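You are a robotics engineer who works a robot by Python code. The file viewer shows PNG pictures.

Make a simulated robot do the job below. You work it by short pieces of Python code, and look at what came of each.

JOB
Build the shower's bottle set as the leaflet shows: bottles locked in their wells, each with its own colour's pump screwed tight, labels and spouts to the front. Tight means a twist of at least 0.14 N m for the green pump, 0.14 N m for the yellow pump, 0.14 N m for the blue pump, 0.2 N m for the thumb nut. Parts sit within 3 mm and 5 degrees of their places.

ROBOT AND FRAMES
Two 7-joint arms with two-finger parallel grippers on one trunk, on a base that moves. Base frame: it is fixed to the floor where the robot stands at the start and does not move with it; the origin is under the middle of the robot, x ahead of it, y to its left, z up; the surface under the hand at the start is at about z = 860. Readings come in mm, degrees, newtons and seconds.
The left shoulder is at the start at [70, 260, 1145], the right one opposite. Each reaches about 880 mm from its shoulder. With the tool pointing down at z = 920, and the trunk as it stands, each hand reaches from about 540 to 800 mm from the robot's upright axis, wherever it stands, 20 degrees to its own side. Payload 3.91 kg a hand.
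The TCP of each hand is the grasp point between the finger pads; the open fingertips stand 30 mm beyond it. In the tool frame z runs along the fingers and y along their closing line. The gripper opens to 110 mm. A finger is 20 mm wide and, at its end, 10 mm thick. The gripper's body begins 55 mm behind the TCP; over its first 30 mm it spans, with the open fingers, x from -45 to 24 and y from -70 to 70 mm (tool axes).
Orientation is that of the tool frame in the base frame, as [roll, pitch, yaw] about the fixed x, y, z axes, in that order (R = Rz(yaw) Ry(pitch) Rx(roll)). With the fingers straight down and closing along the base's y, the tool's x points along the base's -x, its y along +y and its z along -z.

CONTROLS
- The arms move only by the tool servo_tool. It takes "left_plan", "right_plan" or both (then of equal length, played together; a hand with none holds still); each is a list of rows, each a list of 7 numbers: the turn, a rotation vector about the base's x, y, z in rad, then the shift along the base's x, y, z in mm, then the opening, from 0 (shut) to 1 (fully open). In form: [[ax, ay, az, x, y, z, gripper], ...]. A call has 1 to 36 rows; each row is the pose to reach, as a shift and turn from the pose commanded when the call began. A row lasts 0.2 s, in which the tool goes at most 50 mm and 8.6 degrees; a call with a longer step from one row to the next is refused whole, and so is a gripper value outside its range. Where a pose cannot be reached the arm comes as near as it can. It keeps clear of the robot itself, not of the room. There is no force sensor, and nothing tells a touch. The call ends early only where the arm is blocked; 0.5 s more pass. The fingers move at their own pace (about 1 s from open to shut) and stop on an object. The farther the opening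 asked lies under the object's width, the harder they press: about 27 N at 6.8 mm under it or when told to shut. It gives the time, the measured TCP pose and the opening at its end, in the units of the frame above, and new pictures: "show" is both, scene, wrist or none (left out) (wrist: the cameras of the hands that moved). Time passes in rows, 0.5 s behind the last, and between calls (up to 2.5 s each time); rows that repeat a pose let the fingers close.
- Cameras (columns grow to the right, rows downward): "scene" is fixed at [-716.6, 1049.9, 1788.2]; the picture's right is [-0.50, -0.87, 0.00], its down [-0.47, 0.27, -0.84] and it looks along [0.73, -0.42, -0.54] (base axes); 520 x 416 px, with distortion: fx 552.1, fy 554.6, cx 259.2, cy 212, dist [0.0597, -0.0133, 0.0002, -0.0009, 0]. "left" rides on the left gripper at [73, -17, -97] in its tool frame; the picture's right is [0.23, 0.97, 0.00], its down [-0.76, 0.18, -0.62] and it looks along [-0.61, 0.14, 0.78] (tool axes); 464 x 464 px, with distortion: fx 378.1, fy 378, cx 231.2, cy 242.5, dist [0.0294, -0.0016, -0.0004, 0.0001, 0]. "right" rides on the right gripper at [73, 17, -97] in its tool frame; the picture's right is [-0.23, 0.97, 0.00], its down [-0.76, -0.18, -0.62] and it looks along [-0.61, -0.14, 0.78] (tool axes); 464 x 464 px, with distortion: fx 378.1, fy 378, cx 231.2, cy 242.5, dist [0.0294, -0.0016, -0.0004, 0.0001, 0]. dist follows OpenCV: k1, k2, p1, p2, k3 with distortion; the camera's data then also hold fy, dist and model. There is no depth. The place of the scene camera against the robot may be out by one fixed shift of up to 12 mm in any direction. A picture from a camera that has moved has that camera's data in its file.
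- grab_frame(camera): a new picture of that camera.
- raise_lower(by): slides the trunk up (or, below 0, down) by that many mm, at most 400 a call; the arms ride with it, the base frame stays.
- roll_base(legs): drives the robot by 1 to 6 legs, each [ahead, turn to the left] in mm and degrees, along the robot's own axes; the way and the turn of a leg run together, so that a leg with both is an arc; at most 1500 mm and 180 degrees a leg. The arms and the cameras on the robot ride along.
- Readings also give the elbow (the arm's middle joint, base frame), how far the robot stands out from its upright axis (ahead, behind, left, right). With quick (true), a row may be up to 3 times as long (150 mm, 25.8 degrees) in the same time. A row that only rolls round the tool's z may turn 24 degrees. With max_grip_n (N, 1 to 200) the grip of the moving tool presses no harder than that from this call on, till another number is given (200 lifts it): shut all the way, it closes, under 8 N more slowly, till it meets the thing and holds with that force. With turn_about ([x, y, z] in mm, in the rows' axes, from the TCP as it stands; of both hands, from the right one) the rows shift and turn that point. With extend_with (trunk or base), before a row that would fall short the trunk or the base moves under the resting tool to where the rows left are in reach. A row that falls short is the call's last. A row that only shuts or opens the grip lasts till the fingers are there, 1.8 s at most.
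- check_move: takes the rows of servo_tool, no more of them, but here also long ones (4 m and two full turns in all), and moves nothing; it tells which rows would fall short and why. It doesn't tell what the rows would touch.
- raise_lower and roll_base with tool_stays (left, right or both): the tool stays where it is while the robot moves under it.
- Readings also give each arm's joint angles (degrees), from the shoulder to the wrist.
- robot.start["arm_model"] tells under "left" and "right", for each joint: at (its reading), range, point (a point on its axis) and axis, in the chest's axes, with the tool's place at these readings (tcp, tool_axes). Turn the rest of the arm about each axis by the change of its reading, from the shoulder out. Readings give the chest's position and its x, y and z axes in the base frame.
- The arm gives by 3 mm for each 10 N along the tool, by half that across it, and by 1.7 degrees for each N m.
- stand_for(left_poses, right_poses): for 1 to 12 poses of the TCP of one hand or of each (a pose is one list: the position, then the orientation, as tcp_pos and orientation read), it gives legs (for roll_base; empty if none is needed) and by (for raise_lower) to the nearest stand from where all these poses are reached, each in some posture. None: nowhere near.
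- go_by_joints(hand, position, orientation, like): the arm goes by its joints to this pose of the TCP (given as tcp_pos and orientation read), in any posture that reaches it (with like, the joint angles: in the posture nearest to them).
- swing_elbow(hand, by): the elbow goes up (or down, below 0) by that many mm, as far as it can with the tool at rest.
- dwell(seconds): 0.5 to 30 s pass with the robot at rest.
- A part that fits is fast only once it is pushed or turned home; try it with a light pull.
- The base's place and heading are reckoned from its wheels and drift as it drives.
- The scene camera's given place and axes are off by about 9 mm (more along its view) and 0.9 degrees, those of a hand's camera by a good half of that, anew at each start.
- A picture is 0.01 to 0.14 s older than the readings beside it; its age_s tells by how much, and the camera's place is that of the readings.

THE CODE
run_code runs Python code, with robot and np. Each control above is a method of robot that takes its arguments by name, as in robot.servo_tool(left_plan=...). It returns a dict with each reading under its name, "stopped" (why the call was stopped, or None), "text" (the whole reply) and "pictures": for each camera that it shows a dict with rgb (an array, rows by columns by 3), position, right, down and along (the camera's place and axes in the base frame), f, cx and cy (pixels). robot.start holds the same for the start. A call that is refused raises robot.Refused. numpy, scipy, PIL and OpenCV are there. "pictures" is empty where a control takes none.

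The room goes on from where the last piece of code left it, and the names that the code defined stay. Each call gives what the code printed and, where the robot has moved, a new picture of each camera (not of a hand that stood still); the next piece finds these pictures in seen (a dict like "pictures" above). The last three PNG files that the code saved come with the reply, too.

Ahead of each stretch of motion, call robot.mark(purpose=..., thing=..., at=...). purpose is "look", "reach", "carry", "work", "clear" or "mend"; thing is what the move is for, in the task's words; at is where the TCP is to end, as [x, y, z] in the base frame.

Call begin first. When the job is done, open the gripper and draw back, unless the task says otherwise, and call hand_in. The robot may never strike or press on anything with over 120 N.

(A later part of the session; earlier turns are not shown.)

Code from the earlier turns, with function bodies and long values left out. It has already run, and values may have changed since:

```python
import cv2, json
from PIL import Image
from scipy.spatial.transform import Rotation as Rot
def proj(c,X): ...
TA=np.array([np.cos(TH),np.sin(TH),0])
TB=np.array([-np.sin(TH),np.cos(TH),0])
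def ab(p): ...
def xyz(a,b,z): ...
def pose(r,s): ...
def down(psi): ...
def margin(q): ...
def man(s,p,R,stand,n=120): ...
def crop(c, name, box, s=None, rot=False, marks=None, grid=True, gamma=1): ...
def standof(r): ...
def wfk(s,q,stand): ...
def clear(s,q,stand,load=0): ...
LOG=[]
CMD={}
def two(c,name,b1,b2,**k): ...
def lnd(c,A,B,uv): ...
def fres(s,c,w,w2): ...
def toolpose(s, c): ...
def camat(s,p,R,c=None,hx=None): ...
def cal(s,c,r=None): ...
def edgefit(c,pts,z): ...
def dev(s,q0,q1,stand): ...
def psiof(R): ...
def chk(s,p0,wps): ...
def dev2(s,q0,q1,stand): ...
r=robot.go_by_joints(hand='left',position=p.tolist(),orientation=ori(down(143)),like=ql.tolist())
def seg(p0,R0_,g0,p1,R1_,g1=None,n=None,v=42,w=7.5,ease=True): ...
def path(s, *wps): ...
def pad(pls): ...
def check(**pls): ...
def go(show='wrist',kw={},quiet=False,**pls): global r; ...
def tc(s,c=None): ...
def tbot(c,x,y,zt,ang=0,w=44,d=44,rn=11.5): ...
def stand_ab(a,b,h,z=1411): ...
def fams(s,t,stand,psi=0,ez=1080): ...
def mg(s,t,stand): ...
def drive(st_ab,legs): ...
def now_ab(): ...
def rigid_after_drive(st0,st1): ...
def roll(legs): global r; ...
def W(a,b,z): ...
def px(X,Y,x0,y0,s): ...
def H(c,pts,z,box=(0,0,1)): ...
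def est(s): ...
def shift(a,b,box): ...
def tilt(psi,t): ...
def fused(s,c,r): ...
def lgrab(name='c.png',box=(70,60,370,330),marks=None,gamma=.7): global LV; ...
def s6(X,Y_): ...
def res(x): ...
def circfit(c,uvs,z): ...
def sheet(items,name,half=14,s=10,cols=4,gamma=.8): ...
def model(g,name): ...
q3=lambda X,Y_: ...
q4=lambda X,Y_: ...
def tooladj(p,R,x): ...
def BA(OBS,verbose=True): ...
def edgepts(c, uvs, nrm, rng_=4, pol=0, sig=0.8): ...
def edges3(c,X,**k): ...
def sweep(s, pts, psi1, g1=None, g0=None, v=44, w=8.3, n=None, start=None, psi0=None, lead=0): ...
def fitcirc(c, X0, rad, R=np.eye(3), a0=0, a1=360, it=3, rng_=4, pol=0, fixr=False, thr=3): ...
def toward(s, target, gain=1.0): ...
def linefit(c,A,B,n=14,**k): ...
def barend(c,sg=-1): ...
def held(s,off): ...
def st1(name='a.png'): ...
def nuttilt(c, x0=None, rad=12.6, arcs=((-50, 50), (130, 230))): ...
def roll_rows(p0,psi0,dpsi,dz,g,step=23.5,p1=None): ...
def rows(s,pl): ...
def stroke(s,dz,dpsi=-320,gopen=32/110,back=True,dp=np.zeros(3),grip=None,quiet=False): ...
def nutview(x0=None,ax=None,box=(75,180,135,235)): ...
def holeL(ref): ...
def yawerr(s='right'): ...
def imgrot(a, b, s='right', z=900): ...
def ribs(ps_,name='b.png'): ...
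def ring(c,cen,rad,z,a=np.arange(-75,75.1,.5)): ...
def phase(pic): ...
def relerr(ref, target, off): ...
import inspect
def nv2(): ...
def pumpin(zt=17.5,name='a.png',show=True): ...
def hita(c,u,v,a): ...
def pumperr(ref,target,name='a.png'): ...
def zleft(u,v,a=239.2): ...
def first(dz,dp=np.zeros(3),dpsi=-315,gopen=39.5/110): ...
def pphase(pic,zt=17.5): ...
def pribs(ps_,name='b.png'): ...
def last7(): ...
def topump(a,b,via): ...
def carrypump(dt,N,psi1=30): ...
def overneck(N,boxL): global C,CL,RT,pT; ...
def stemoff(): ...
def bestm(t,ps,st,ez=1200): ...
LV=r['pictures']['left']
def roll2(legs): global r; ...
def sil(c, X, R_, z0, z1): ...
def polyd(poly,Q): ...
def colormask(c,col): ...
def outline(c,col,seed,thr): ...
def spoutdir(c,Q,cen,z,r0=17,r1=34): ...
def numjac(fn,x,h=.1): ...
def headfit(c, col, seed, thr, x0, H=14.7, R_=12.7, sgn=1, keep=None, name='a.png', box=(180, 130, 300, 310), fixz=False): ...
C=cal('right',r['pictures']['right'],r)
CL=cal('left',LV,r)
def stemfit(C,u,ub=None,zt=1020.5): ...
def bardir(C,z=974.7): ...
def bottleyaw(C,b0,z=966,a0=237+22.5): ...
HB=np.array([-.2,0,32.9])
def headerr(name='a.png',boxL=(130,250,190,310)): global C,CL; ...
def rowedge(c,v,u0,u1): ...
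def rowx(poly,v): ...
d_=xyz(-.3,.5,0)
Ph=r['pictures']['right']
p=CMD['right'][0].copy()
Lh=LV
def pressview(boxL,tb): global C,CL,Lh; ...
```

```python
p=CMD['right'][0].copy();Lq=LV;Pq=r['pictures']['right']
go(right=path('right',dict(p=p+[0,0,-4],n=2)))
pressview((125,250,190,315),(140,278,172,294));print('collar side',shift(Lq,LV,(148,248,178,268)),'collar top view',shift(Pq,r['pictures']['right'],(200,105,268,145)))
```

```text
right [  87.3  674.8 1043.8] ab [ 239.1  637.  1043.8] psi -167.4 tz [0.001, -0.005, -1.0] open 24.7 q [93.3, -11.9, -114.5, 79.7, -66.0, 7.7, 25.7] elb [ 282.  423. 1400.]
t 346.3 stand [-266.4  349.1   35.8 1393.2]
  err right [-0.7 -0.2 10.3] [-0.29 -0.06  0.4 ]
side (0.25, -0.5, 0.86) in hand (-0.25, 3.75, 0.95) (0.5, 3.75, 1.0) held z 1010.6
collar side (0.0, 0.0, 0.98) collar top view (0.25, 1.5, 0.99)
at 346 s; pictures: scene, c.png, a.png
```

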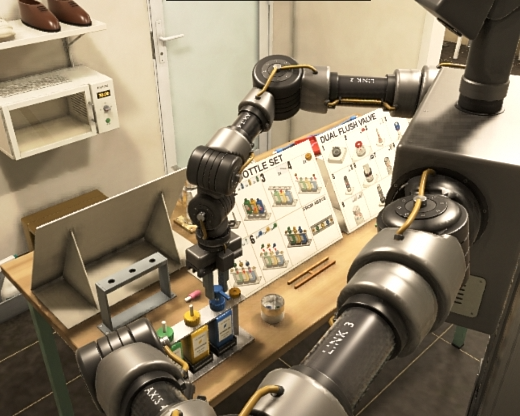

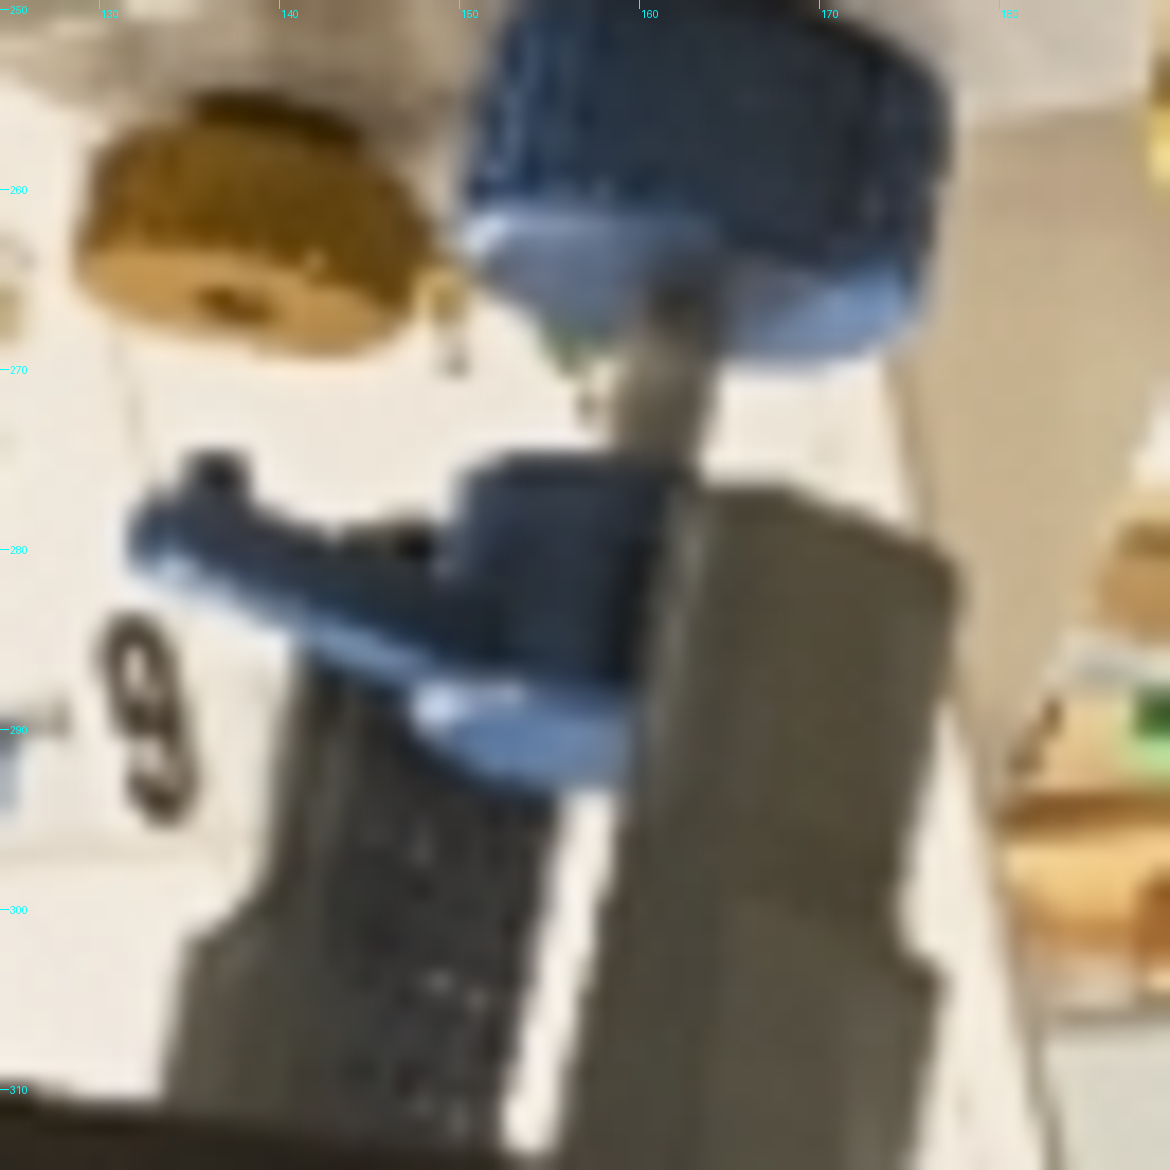

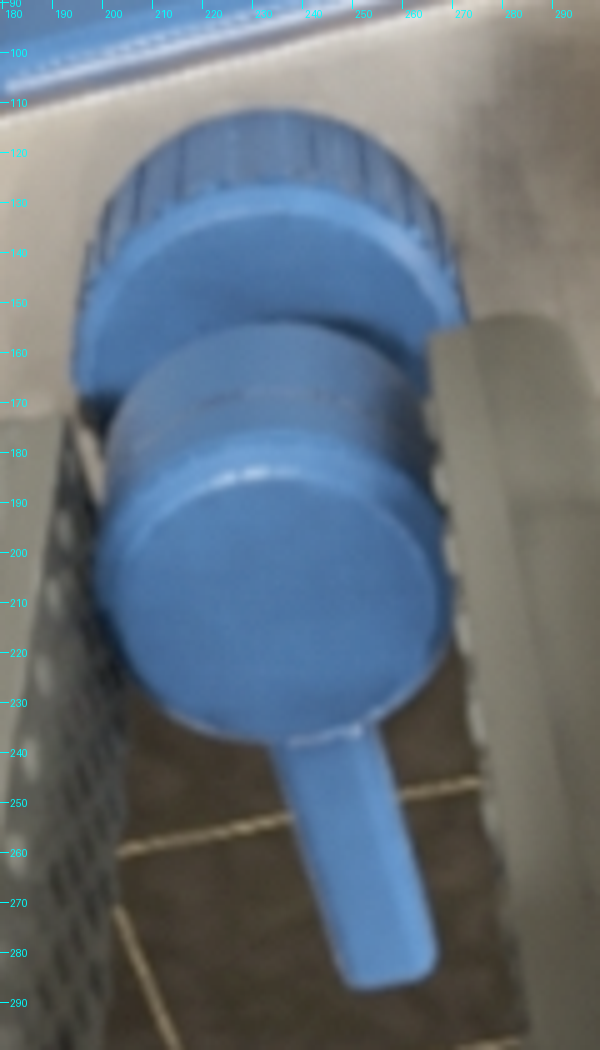

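```python
def leafpt(b,s):  # s: 0 bottom..1 top
    return xyz(320+145*s,b,862+271*s)
cand=[]
for L in LOG:
    try: c_=cal(L[0],L[1],L[2])
    except Exception as e: continue
    for nm,X in(('p7',leafpt(260,.22)),('p4',leafpt(160,.65))):
        d_=X-np.array(c_['position'])
        if d_@np.array(c_['along'])<=50: continue
        uv=np.ravel(proj(c_,X))
        if 15<uv[0]<450 and 15<uv[1]<310: cand.append((round(np.linalg.norm(d_)),L[2]['time_s'],L[0],nm,uv.round(),c_))
cand.sort(key=lambda x:x[0]);print([x[:5] for x in cand[:14]])
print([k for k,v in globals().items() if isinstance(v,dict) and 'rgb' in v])
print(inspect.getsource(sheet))
Sx=robot.grab_frame(camera='scene')['pictures']['scene'];crop(Sx,'c.png',(220,160,345,290),gamma=1)
```

```text
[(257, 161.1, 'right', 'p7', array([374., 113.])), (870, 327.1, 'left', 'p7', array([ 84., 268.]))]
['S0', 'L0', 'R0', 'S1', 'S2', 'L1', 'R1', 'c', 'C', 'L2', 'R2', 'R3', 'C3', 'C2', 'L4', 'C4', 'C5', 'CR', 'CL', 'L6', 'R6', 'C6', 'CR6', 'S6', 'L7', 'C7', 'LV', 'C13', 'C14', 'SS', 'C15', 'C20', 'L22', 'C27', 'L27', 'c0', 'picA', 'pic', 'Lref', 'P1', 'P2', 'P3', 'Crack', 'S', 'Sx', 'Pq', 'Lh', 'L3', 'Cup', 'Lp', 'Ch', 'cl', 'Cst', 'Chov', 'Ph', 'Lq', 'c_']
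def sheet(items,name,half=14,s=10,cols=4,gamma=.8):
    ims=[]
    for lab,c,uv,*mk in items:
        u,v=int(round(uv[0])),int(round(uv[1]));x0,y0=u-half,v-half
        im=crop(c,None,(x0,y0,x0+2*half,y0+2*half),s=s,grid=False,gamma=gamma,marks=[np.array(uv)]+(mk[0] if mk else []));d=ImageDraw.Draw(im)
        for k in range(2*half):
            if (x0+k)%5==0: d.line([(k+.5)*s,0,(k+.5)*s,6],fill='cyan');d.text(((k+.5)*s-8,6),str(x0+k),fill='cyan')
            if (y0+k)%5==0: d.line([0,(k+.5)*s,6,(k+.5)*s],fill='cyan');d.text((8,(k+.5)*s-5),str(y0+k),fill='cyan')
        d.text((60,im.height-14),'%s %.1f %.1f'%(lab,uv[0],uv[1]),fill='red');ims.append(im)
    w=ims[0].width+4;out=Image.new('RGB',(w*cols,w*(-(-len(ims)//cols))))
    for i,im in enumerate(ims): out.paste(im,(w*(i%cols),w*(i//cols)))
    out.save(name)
at 346 s; pictures: c.png
```

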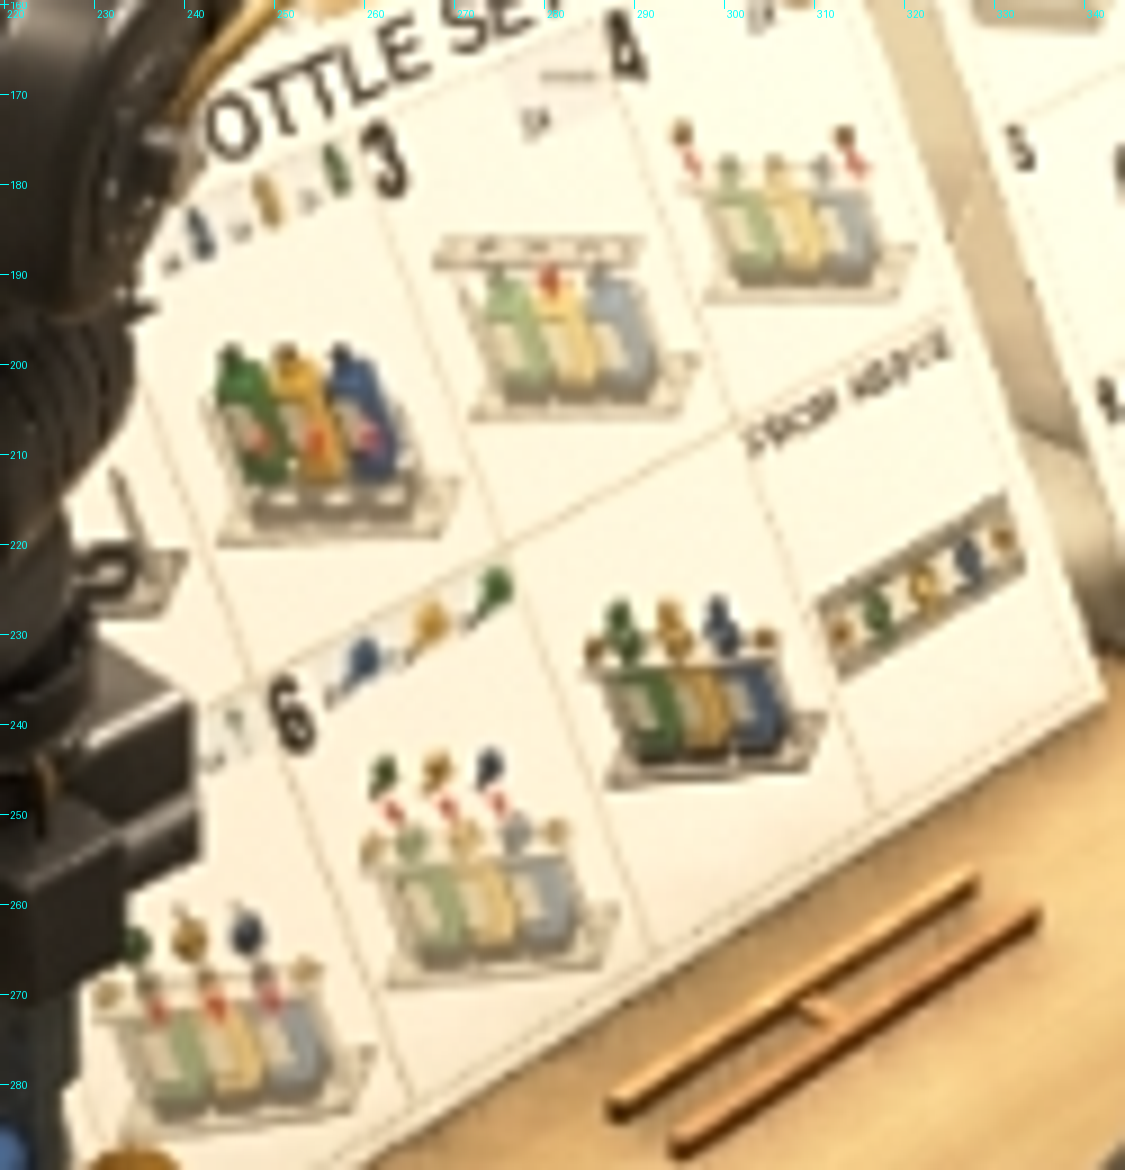

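```python
c_=cand[0][5]
def rect(c_,b0,b1,s0,s1,k=10):
    Ls=np.hypot(145,271);bs=np.arange(b0,b1,-1/k);ss=np.arange(s1,s0,-1/k/Ls);B,S_=np.meshgrid(bs,ss)
    P=np.c_[(320+145*S_).ravel(),B.ravel(),(862+271*S_).ravel()];W=P[:,:1]*TA+P[:,1:2]*TB+P[:,2:]*np.array([0,0,1.])
    uv=proj(c_,W).astype(np.float32);im=cv2.remap(np.asarray(c_['rgb']).astype(np.uint8),uv[:,0].reshape(B.shape),uv[:,1].reshape(B.shape),cv2.INTER_CUBIC);return Image.fromarray(im)
rect(c_,320,190,.02,.40).save('a.png');crop(c_,'b.png',(300,30,464,200))
```

```text
at 346 s; pictures: a.png, b.png
```

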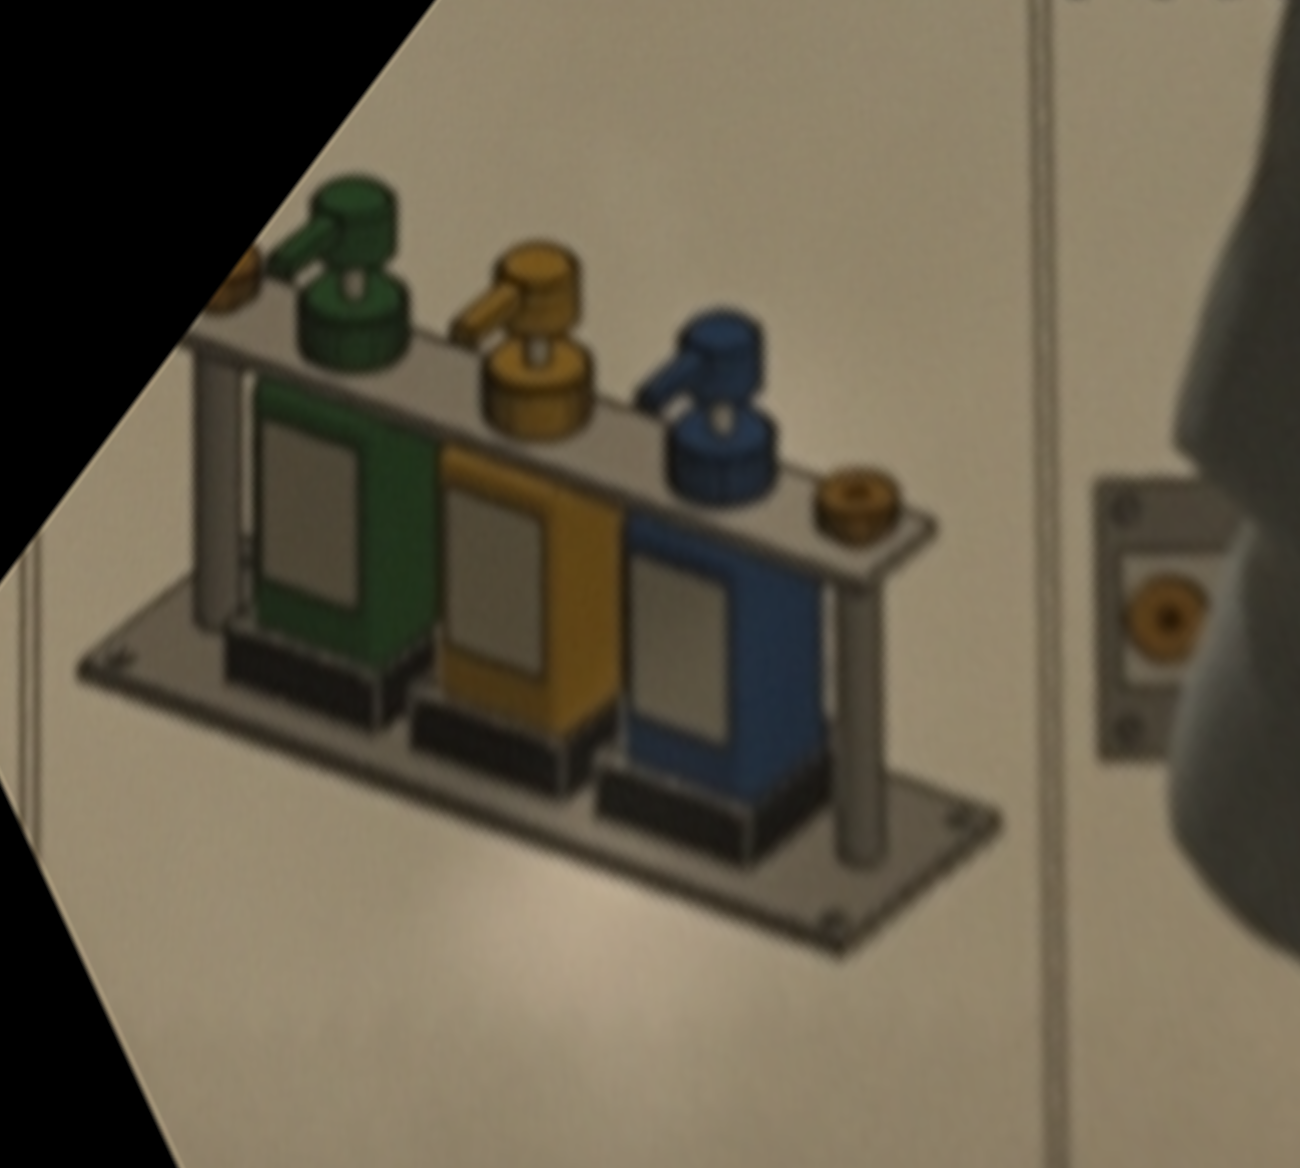

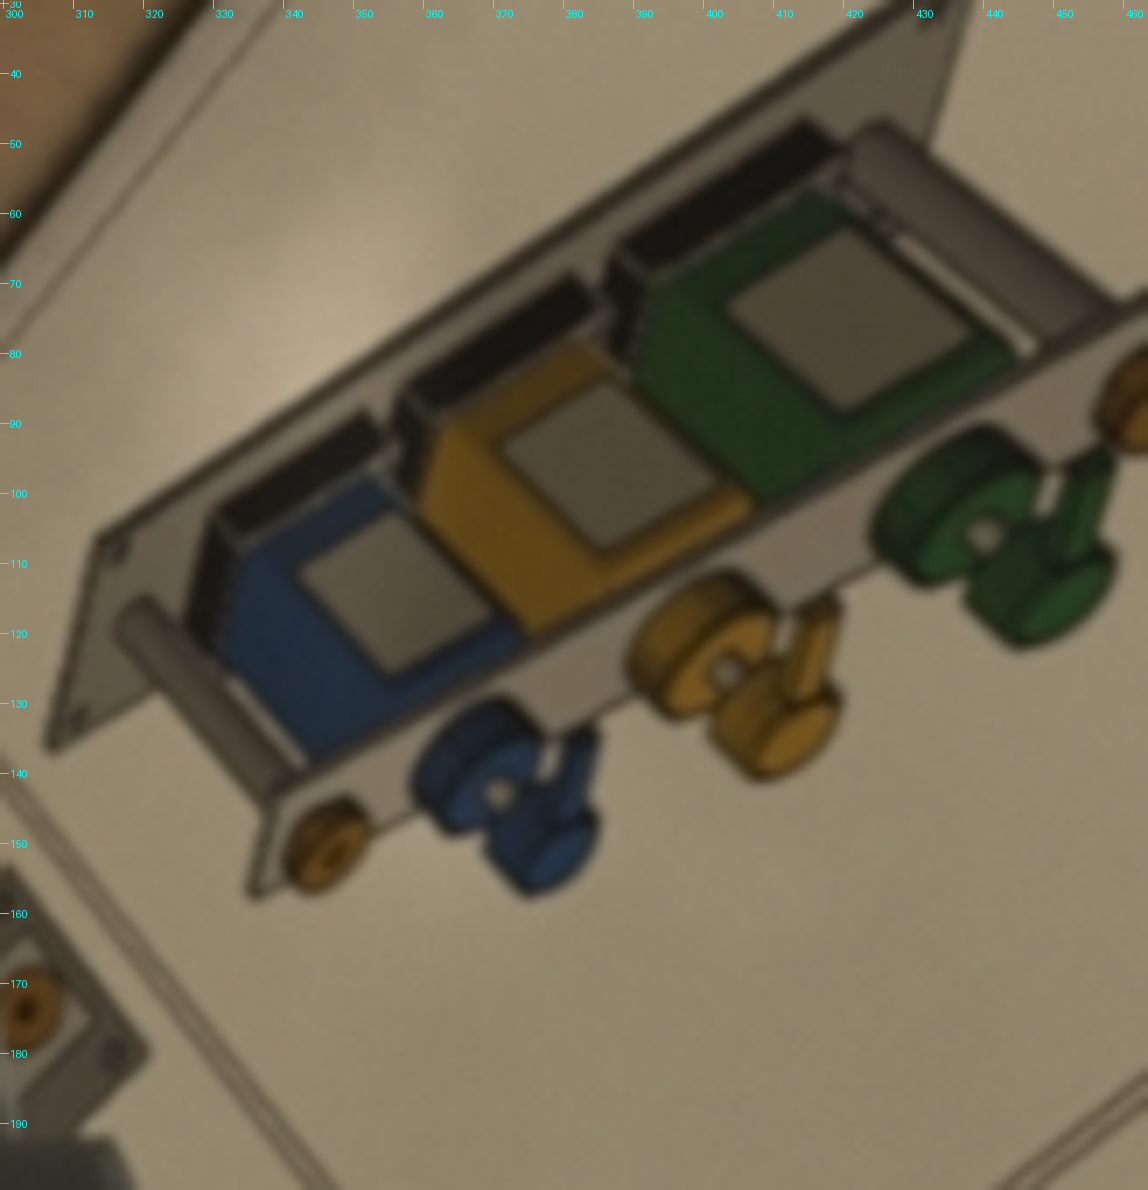

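```python
p=CMD['right'][0].copy();Lq=LV;Pq=r['pictures']['right']
go(right=path('right',dict(p=p+[0,0,11],n=2)))
Ph=Pq;pressview((125,250,190,315),(131,274,158,294));print('collar side',shift(Lq,LV,(148,248,178,268)),'nut',shift(Lq,LV,(126,252,148,271)),'collar top view',shift(Pq,r['pictures']['right'],(200,105,268,145)))
```

```text
right [  85.9  675.1 1044.5] ab [ 237.8  637.6 1044.5] psi -167.2 tz [-0.001, -0.009, -1.0] open 24.9 q [93.5, -11.8, -114.1, 80.4, -66.4, 7.6, 26.1] elb [ 282.  426. 1402.]
t 347.0 stand [-265.7  349.1   35.8 1392.2]
  err right [-2.1  0.1  0. ] [-0.53  0.09  0.6 ]
side (-1.75, 0.75, 0.93) in hand (0.0, 0.25, 0.99) (0.0, 0.25, 1.0) held z 1011.7
collar side (-1.5, 0.25, 0.97) nut (-1.25, 0.0, 0.99) collar top view (-0.75, -0.75, 0.97)
at 347 s; pictures: scene, c.png, a.png
```

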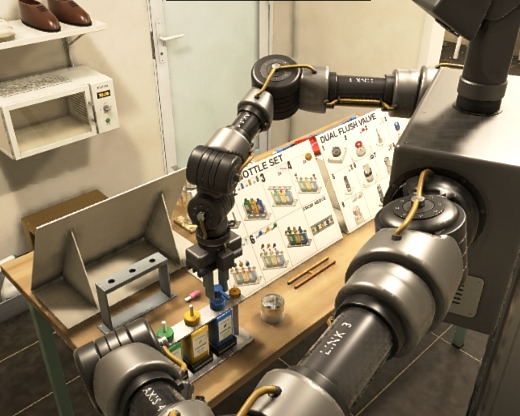

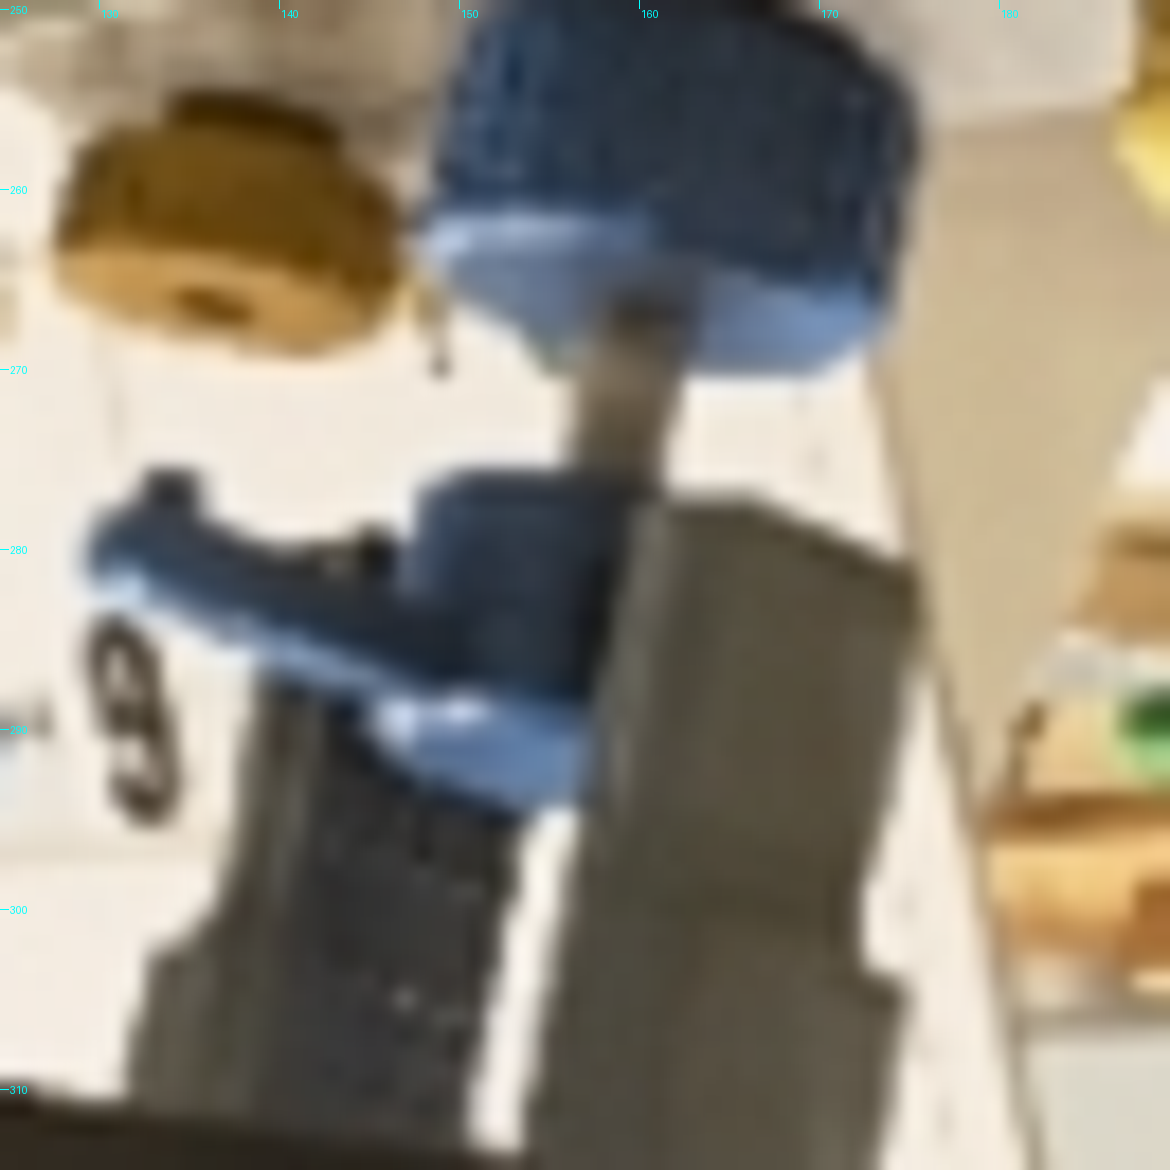

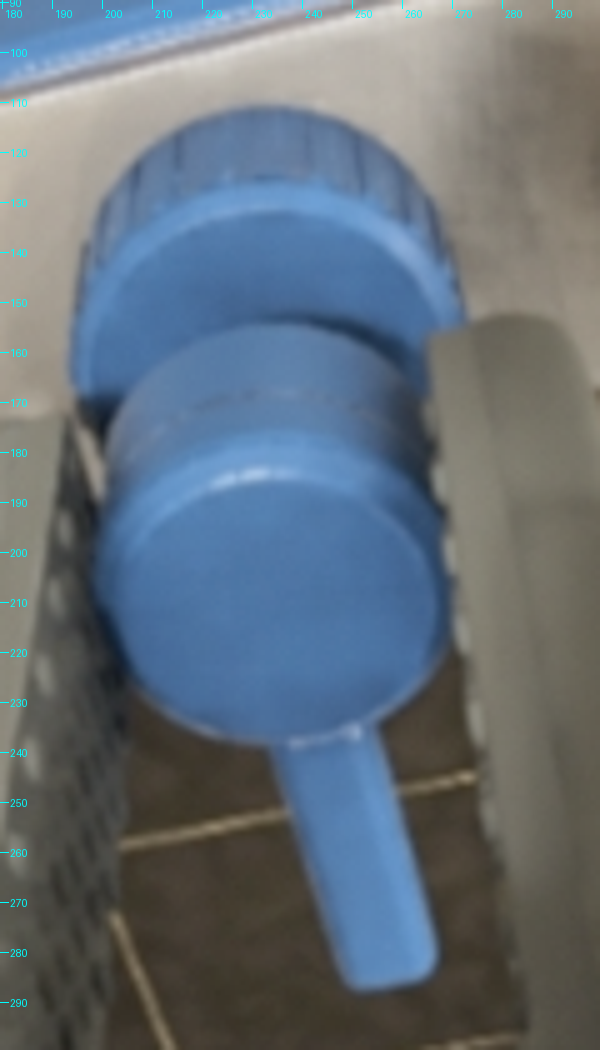

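```python
p=CMD['right'][0].copy();Lq2=LV;Pq2=r['pictures']['right']
go(right=path('right',dict(p=p+[0,0,3],n=1)))
Ph=Pq2;pressview((125,250,190,315),(130,274,157,294));print('collar side',shift(Lq2,LV,(148,248,178,268)),'nut',shift(Lq2,LV,(126,252,148,271)),'collar top view',shift(Pq2,r['pictures']['right'],(200,105,268,145)))
```

```text
right [  85.7  675.  1046.6] ab [ 237.6  637.6 1046.6] psi -167.2 tz [-0.004, -0.008, -1.0] open 24.9 q [93.6, -11.7, -113.9, 80.7, -66.4, 7.6, 26.2] elb [ 283.  423. 1401.]
t 347.5 stand [-266.4  350.7   35.8 1391.4]
  err right [-2.3  0.  -0.9] [-0.46  0.21  0.6 ]
side (-0.5, 0.75, 0.97) in hand (0.0, 0.0, 1.0) (0.0, 0.0, 1.0) held z 1013.1
collar side (-0.5, 0.0, 0.99) nut (-0.5, 0.0, 0.99) collar top view (0.0, -1.0, 0.99)
at 348 s; pictures: scene, c.png, a.png
```

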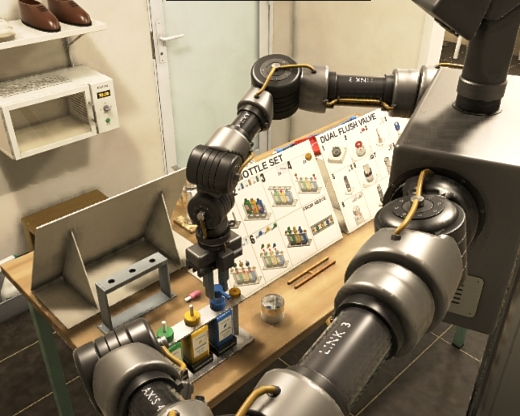

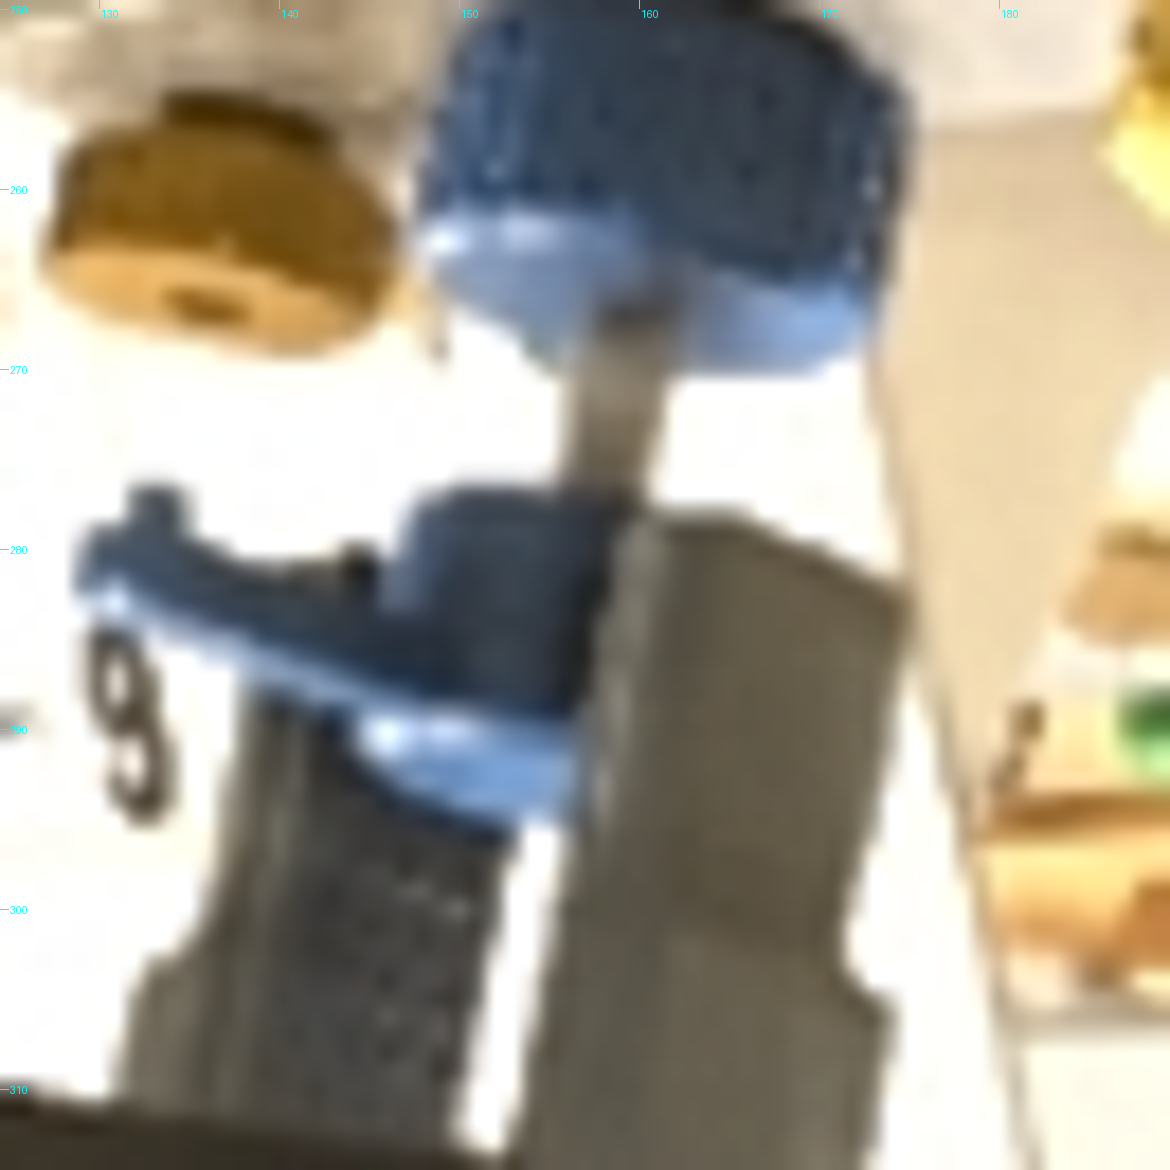

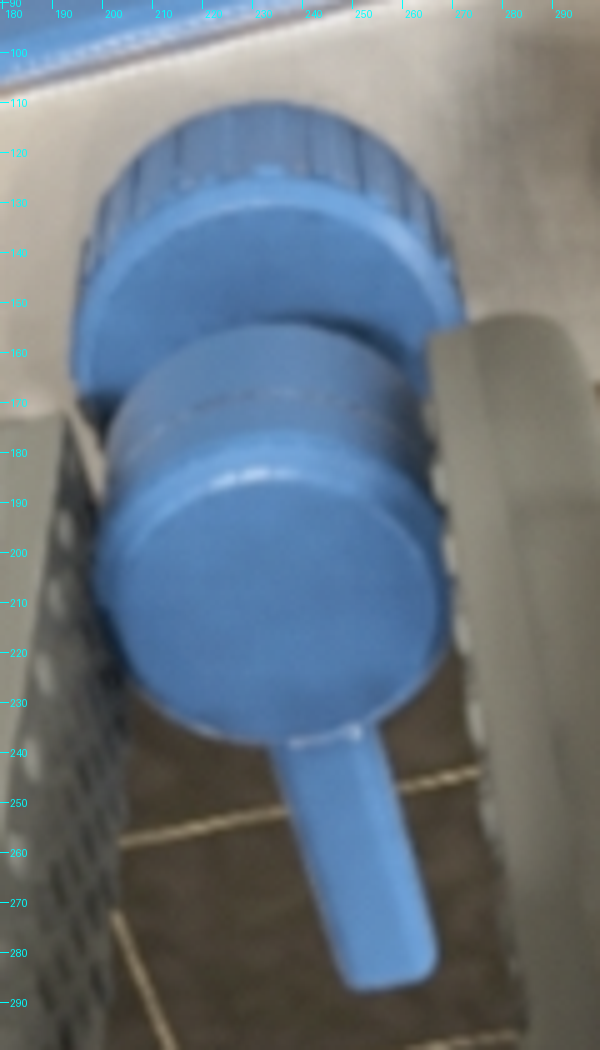

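```python
robot.mark(purpose='mend',thing='press the blue spout head home again after the test pull',at=list(xyz(237.3,636.8,1043)))
p=CMD['right'][0].copy();print(p)
go(right=path('right',dict(p=np.r_[p[:2],1034.3],n=3)))
Ph=Pq;Lh=Lq;pressview((125,250,190,315),(131,274,158,294));print('collar side',shift(Lq,LV,(148,248,178,268)),'nut',shift(Lq,LV,(126,252,148,271)),'collar top view',shift(Pq,r['pictures']['right'],(200,105,268,145)))
```

```text
[  88.05  674.98 1047.5 ]
right [  86.   674.9 1044.8] ab [ 237.8  637.4 1044.8] psi -167.3 tz [0.002, -0.003, -1.0] open 24.9 q [93.3, -12.0, -115.2, 79.9, -65.2, 7.7, 26.0] elb [ 278.  427. 1404.]
t 348.4 stand [-267.7  349.5   35.8 1395.1]
  err right [-2.  -0.1 10.5] [-0.17 -0.14  0.5 ]
side (-0.25, 0.25, 0.99) in hand (0.0, 0.25, 0.99) (0.0, 0.25, 1.0) held z 1011.1
collar side (-0.25, 0.0, 0.98) nut (-0.25, 0.0, 0.99) collar top view (-0.25, 0.0, 0.99)
at 348 s; pictures: scene, c.png, a.png
```

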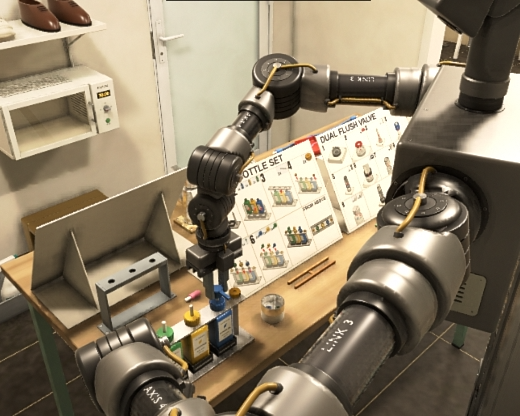

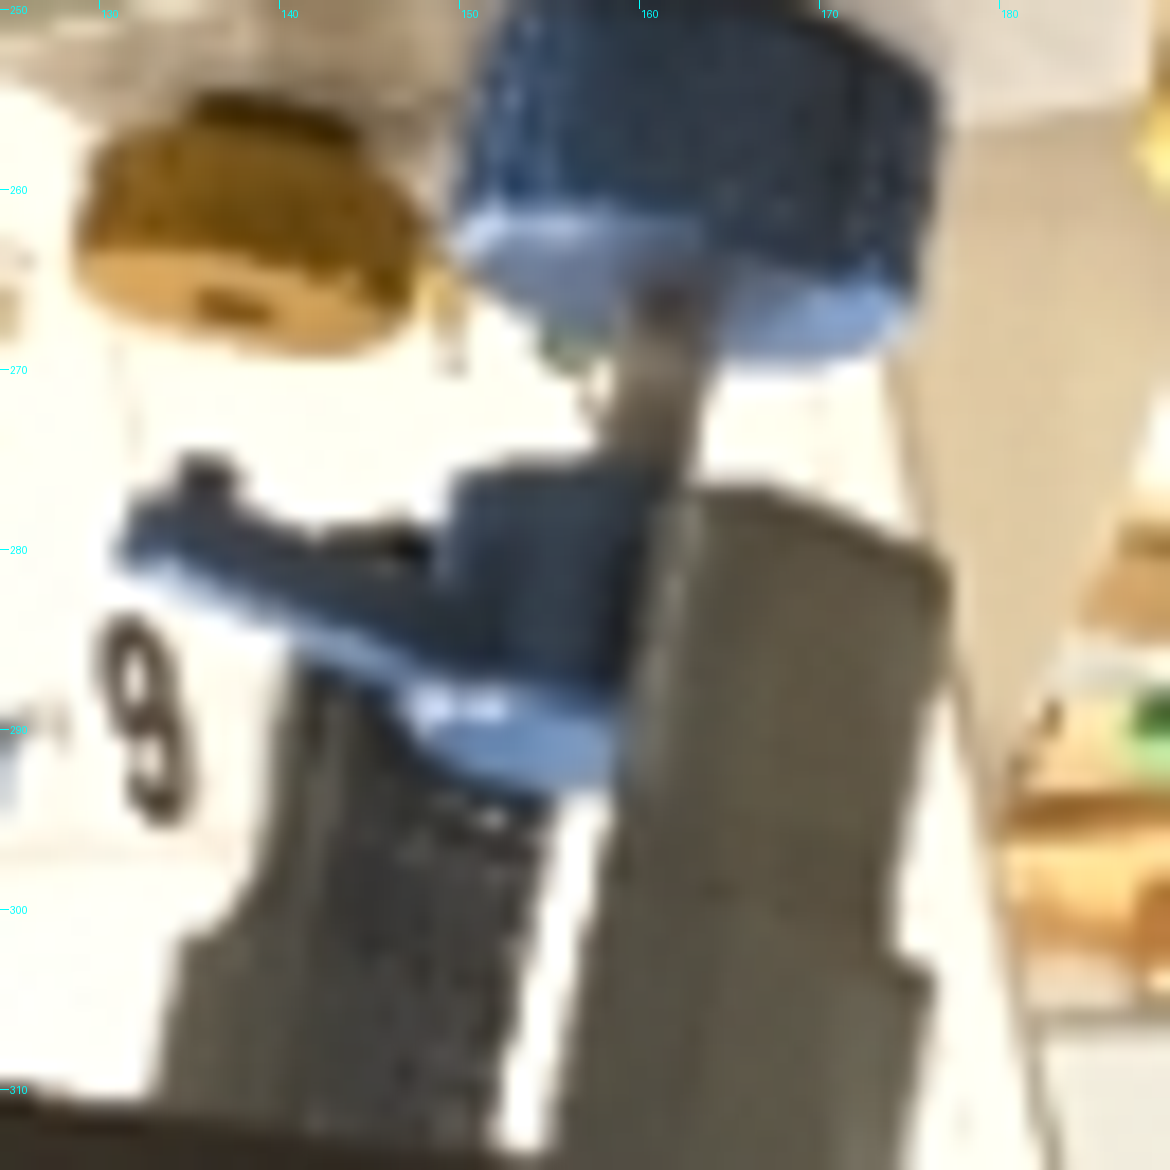

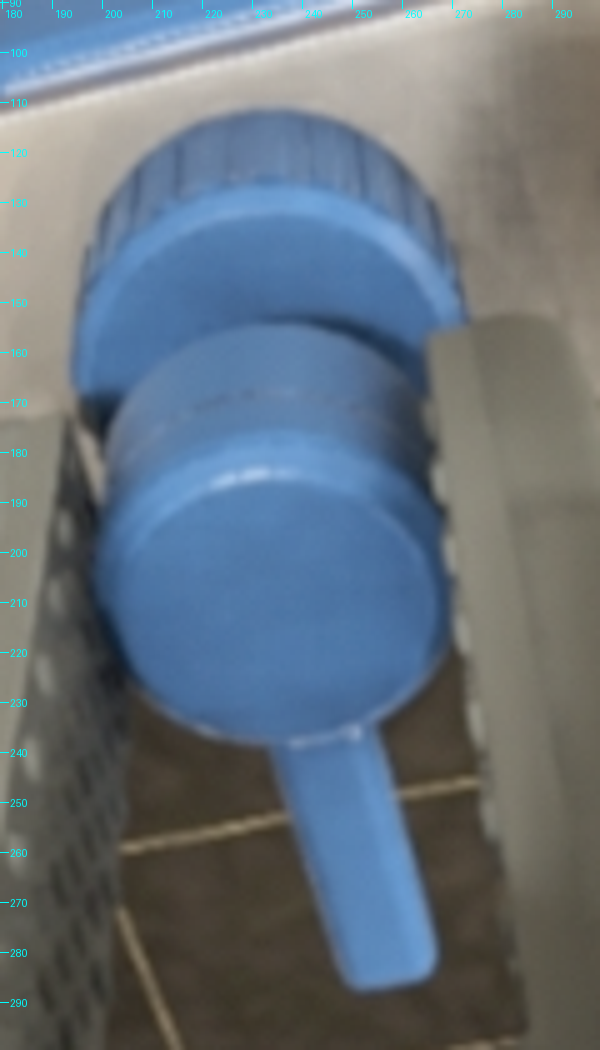

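```python
def ye(L):
    s_,pic,rr,cm=L;f=lambda R_:np.degrees(Rot.from_matrix(R_@cm[1].T).as_rotvec()[2])
    return np.round([f(pose(rr,'right')[1]),f(toolpose('right',pic)[1]),f(wfk('right',rr['right_joint angles'],standof(rr))[1])],2)
for L in LOG:
    if len(L)==4 and L[0]=='right' and (85<L[2]['time_s']<147 or 166<L[2]['time_s']<326):
        e=ye(L);print(L[2]['time_s'],'open',L[2]['right_opening'],'psi',round(psiof(L[3][1])),e,e.mean().round(2))
```

```text
88.3 open 23.8 psi 67 [ 0.   -0.05  0.06] 0.0
92.0 open 31.9 psi 23 [ 0.    0.11 -0.03] 0.03
99.7 open 32.0 psi 23 [0.1  0.11 0.03] 0.08
107.6 open 32.0 psi 23 [0.4  0.45 0.43] 0.43
115.1 open 32.0 psi 23 [0.1  0.18 0.07] 0.12
122.1 open 31.4 psi 23 [0.1  0.25 0.16] 0.17
129.4 open 32.0 psi 23 [0.2  0.12 0.2 ] 0.17
137.1 open 31.8 psi 23 [0.4  0.48 0.3 ] 0.39
139.1 open 23.8 psi -7 [0.3  0.21 0.2 ] 0.24
139.8 open 31.9 psi -7 [-0.    0.15  0.21] 0.12
143.7 open 24.4 psi 65 [-0.1  -0.12 -0.15] -0.12
144.6 open 24.1 psi 58 [-0.3  -0.28 -0.19] -0.26
145.2 open 23.7 psi 58 [-0.6  -0.61 -0.67] -0.63
146.9 open 42.2 psi 84 [0.3  0.31 0.38] 0.33
167.0 open 24.0 psi 30 [0.63 0.58 0.52] 0.58
167.9 open 24.0 psi 30 [0.63 0.58 0.56] 0.59
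168.9 open 24.0 psi 30 [0.63 0.53 0.55] 0.57
175.5 open 31.8 psi 30 [0.73 0.76 0.86] 0.78
182.8 open 31.8 psi 30 [0.73 0.89 0.82] 0.81
190.1 open 31.9 psi 30 [0.63 0.65 0.65] 0.64
197.6 open 31.9 psi 30 [0.83 0.92 0.93] 0.89
200.7 open 23.7 psi -170 [0.43 0.5  0.4 ] 0.44
201.3 open 23.7 psi -177 [0.53 0.55 0.53] 0.54
202.7 open 24.0 psi 66 [0.53 0.46 0.54] 0.51
203.2 open 24.0 psi 59 [0.63 0.73 0.69] 0.68
209.9 open 46.9 psi -77 [0.1  0.14 0.22] 0.15
211.2 open 45.0 psi -77 [0.1  0.26 0.18] 0.18
215.7 open 32.5 psi 28 [0.4  0.41 0.38] 0.4
217.6 open 32.5 psi 28 [0.4  0.31 0.33] 0.35
219.1 open 32.6 psi 28 [0.3  0.32 0.35] 0.32
225.8 open 39.1 psi 28 [0.5  0.53 0.5 ] 0.51
233.1 open 39.2 psi 28 [0.8  0.93 0.84] 0.86
236.9 open 32.2 psi 83 [0.1  0.27 0.26] 0.21
237.9 open 32.2 psi 76 [0.5  0.47 0.57] 0.51
242.4 open 38.7 psi 28 [0.4  0.51 0.43] 0.45
246.4 open 32.1 psi 83 [0.6  0.71 0.54] 0.62
247.0 open 32.0 psi 76 [1.1  0.97 1.1 ] 1.06
254.1 open 45.2 psi -77 [0.2  0.32 0.34] 0.29
258.9 open 32.4 psi 30 [0.7  0.69 0.7 ] 0.7
260.8 open 32.4 psi 30 [0.5  0.57 0.39] 0.49
261.9 open 32.4 psi 30 [0.5  0.33 0.41] 0.41
268.6 open 39.1 psi 30 [0.6  0.69 0.55] 0.61
276.2 open 39.2 psi 30 [0.5  0.55 0.56] 0.54
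283.6 open 39.3 psi 30 [0.5  0.41 0.44] 0.45
287.3 open 32.4 psi 158 [0.7  0.72 0.62] 0.68
287.8 open 32.4 psi 151 [0.8  0.72 0.67] 0.73
292.9 open 46.3 psi -77 [0.6  0.52 0.46] 0.53
297.7 open 32.2 psi 30 [0.5  0.59 0.59] 0.56
299.5 open 32.2 psi 30 [0.4 0.4 0.4] 0.4
300.8 open 32.3 psi 30 [0.3  0.53 0.46] 0.43
306.9 open 39.4 psi 30 [0.6  0.58 0.66] 0.61
314.0 open 39.1 psi 30 [0.6  0.74 0.69] 0.68
320.8 open 39.4 psi 30 [0.7  0.82 0.87] 0.8
324.3 open 32.2 psi 145 [0.8  0.69 0.65] 0.71
324.8 open 32.3 psi 138 [0.8  0.91 0.84] 0.85
at 348 s; pictures: none, as the robot has not moved
```

```python
p=CMD['right'][0].copy();ps=psiof(CMD['right'][1])%360;g=38/110
p1=np.r_[p[:2],1039.5]
pr=[(p1,down(ps),0),(p1,down(ps),g),(np.r_[p[:2],1052],down(ps),g),(np.r_[p[:2],1074],down(ps),g)]
pr+=sweep('right',[xyz(255,590,1088),xyz(290,480,1078),xyz(298,340,1040),xyz(268,140,975),xyz(256,0,945),xyz(255.8,-28.5,935)],45.9+13.2,g0=g,g1=40/110,start=pr[-1][0],psi0=ps)
print(len(pr),check(right=pr))
st=standof(r)
for k in range(4,len(pr),2):
    q,E,_=man('right',pr[k][0],pr[k][1],st,90);kk=(q[:,2]<30)&(E[:,2]>1200)
    i=np.argmax(margin(q[kk]));print(ab(pr[k][0]).round(),margin(q[kk])[i].round(),q[kk][i].round(),clear('right',q[kk][i],st))
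```

```text
25 every row is in reach
[ 245.  621. 1081.] 15.0 [  98.   -8. -113.   86.  -67.    9.   35.] (142, 'f1', 'glass')
[ 268.  554. 1087.] 23.0 [ 104.   -0. -121.  100.  -57.    9.   52.] (124, 'cam', 'l1')
[ 289.  486. 1079.] 23.0 [ 102.   11. -120.  108.  -61.    3.   61.] (92, 'f2', 'l1')
[ 298.  416. 1064.] 22.0 [ 100.   22. -120.  116.  -62.   -3.   70.] (66, 'f2', 'l1')
[ 299.  347. 1042.] 22.0 [  98.   32. -123.  122.  -62.   -9.   78.] (48, 'f2', 'l1')
[ 290.  279. 1020.] 14.0 [  99.   40. -133.  126.  -55.  -15.   85.] (40, 'f2', 'l1')
[279. 212. 997.] 17.0 [  86.   56. -119.  127.  -65.  -21.   86.] (38, 'f2', 'l1')
[269. 144. 976.] 9.0 [ 55.  70. -83. 126. -75. -25.  83.] (37, 'f2', 'l1')
[261.  74. 961.] 22.0 [  72.   80. -113.  122.  -56.  -23.   81.] (34, 'f2', 'l2')
[256.   4. 946.] 29.0 [ 20.  88. -63. 115. -50. -19.  77.] (37, 'f2', 'l2')
[256. -28. 935.] 25.0 [-41.  79.   5. 109. -58. -19.  76.] (37, 'f2', 'l2')
at 348 s; pictures: scene
```

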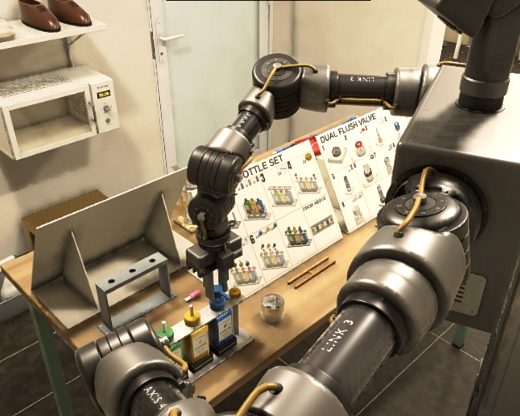

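```python
robot.mark(purpose='clear',thing='blue spout head',at=list(pr[3][0]))
go(right=pr[:4]);Cb=cal('right',r['pictures']['right'],r)
crop(Cb,'b.png',(170,70,310,260),gamma=.8)
if not r['stopped']:
    robot.mark(purpose='reach',thing='green spout head',at=list(xyz(255.8,-28.5,893)))
    go(right=pr[4:])
C=cal('right',r['pictures']['right'],r);crop(C,'a.png',(170,90,300,260),gamma=.8);lgrab('c.png',box=(110,220,290,320))
```

```text
right [  87.6  674.6 1076.7] ab [ 239.3  636.8 1076.7] psi -167.4 tz [0.002, -0.003, -1.0] open 38.0 q [96.6, -10.9, -112.3, 82.8, -67.5, 9.5, 27.4] elb [ 282.  420. 1424.]
t 349.9 stand [-267.   348.5   35.8 1394.3]
  err right [-0.4 -0.4  2.7] [-0.17 -0.14  0.4 ]
right [253.3  30.  938.6] ab [253.5 -28.6 938.6] psi 59.4 tz [-0.007, 0.002, -1.0] open 38.9 q [77.1, 90.8, -124.6, 111.7, -44.6, -15.3, 80.6] elb [ 147. -154. 1369.]
t 354.5 stand [-266.   349.5   35.8 1392.7]
  err right [-2.2 -0.7  3.6] [0.12 0.39 0.3 ]
at 355 s; pictures: scene, right, b.png, a.png, c.png
```

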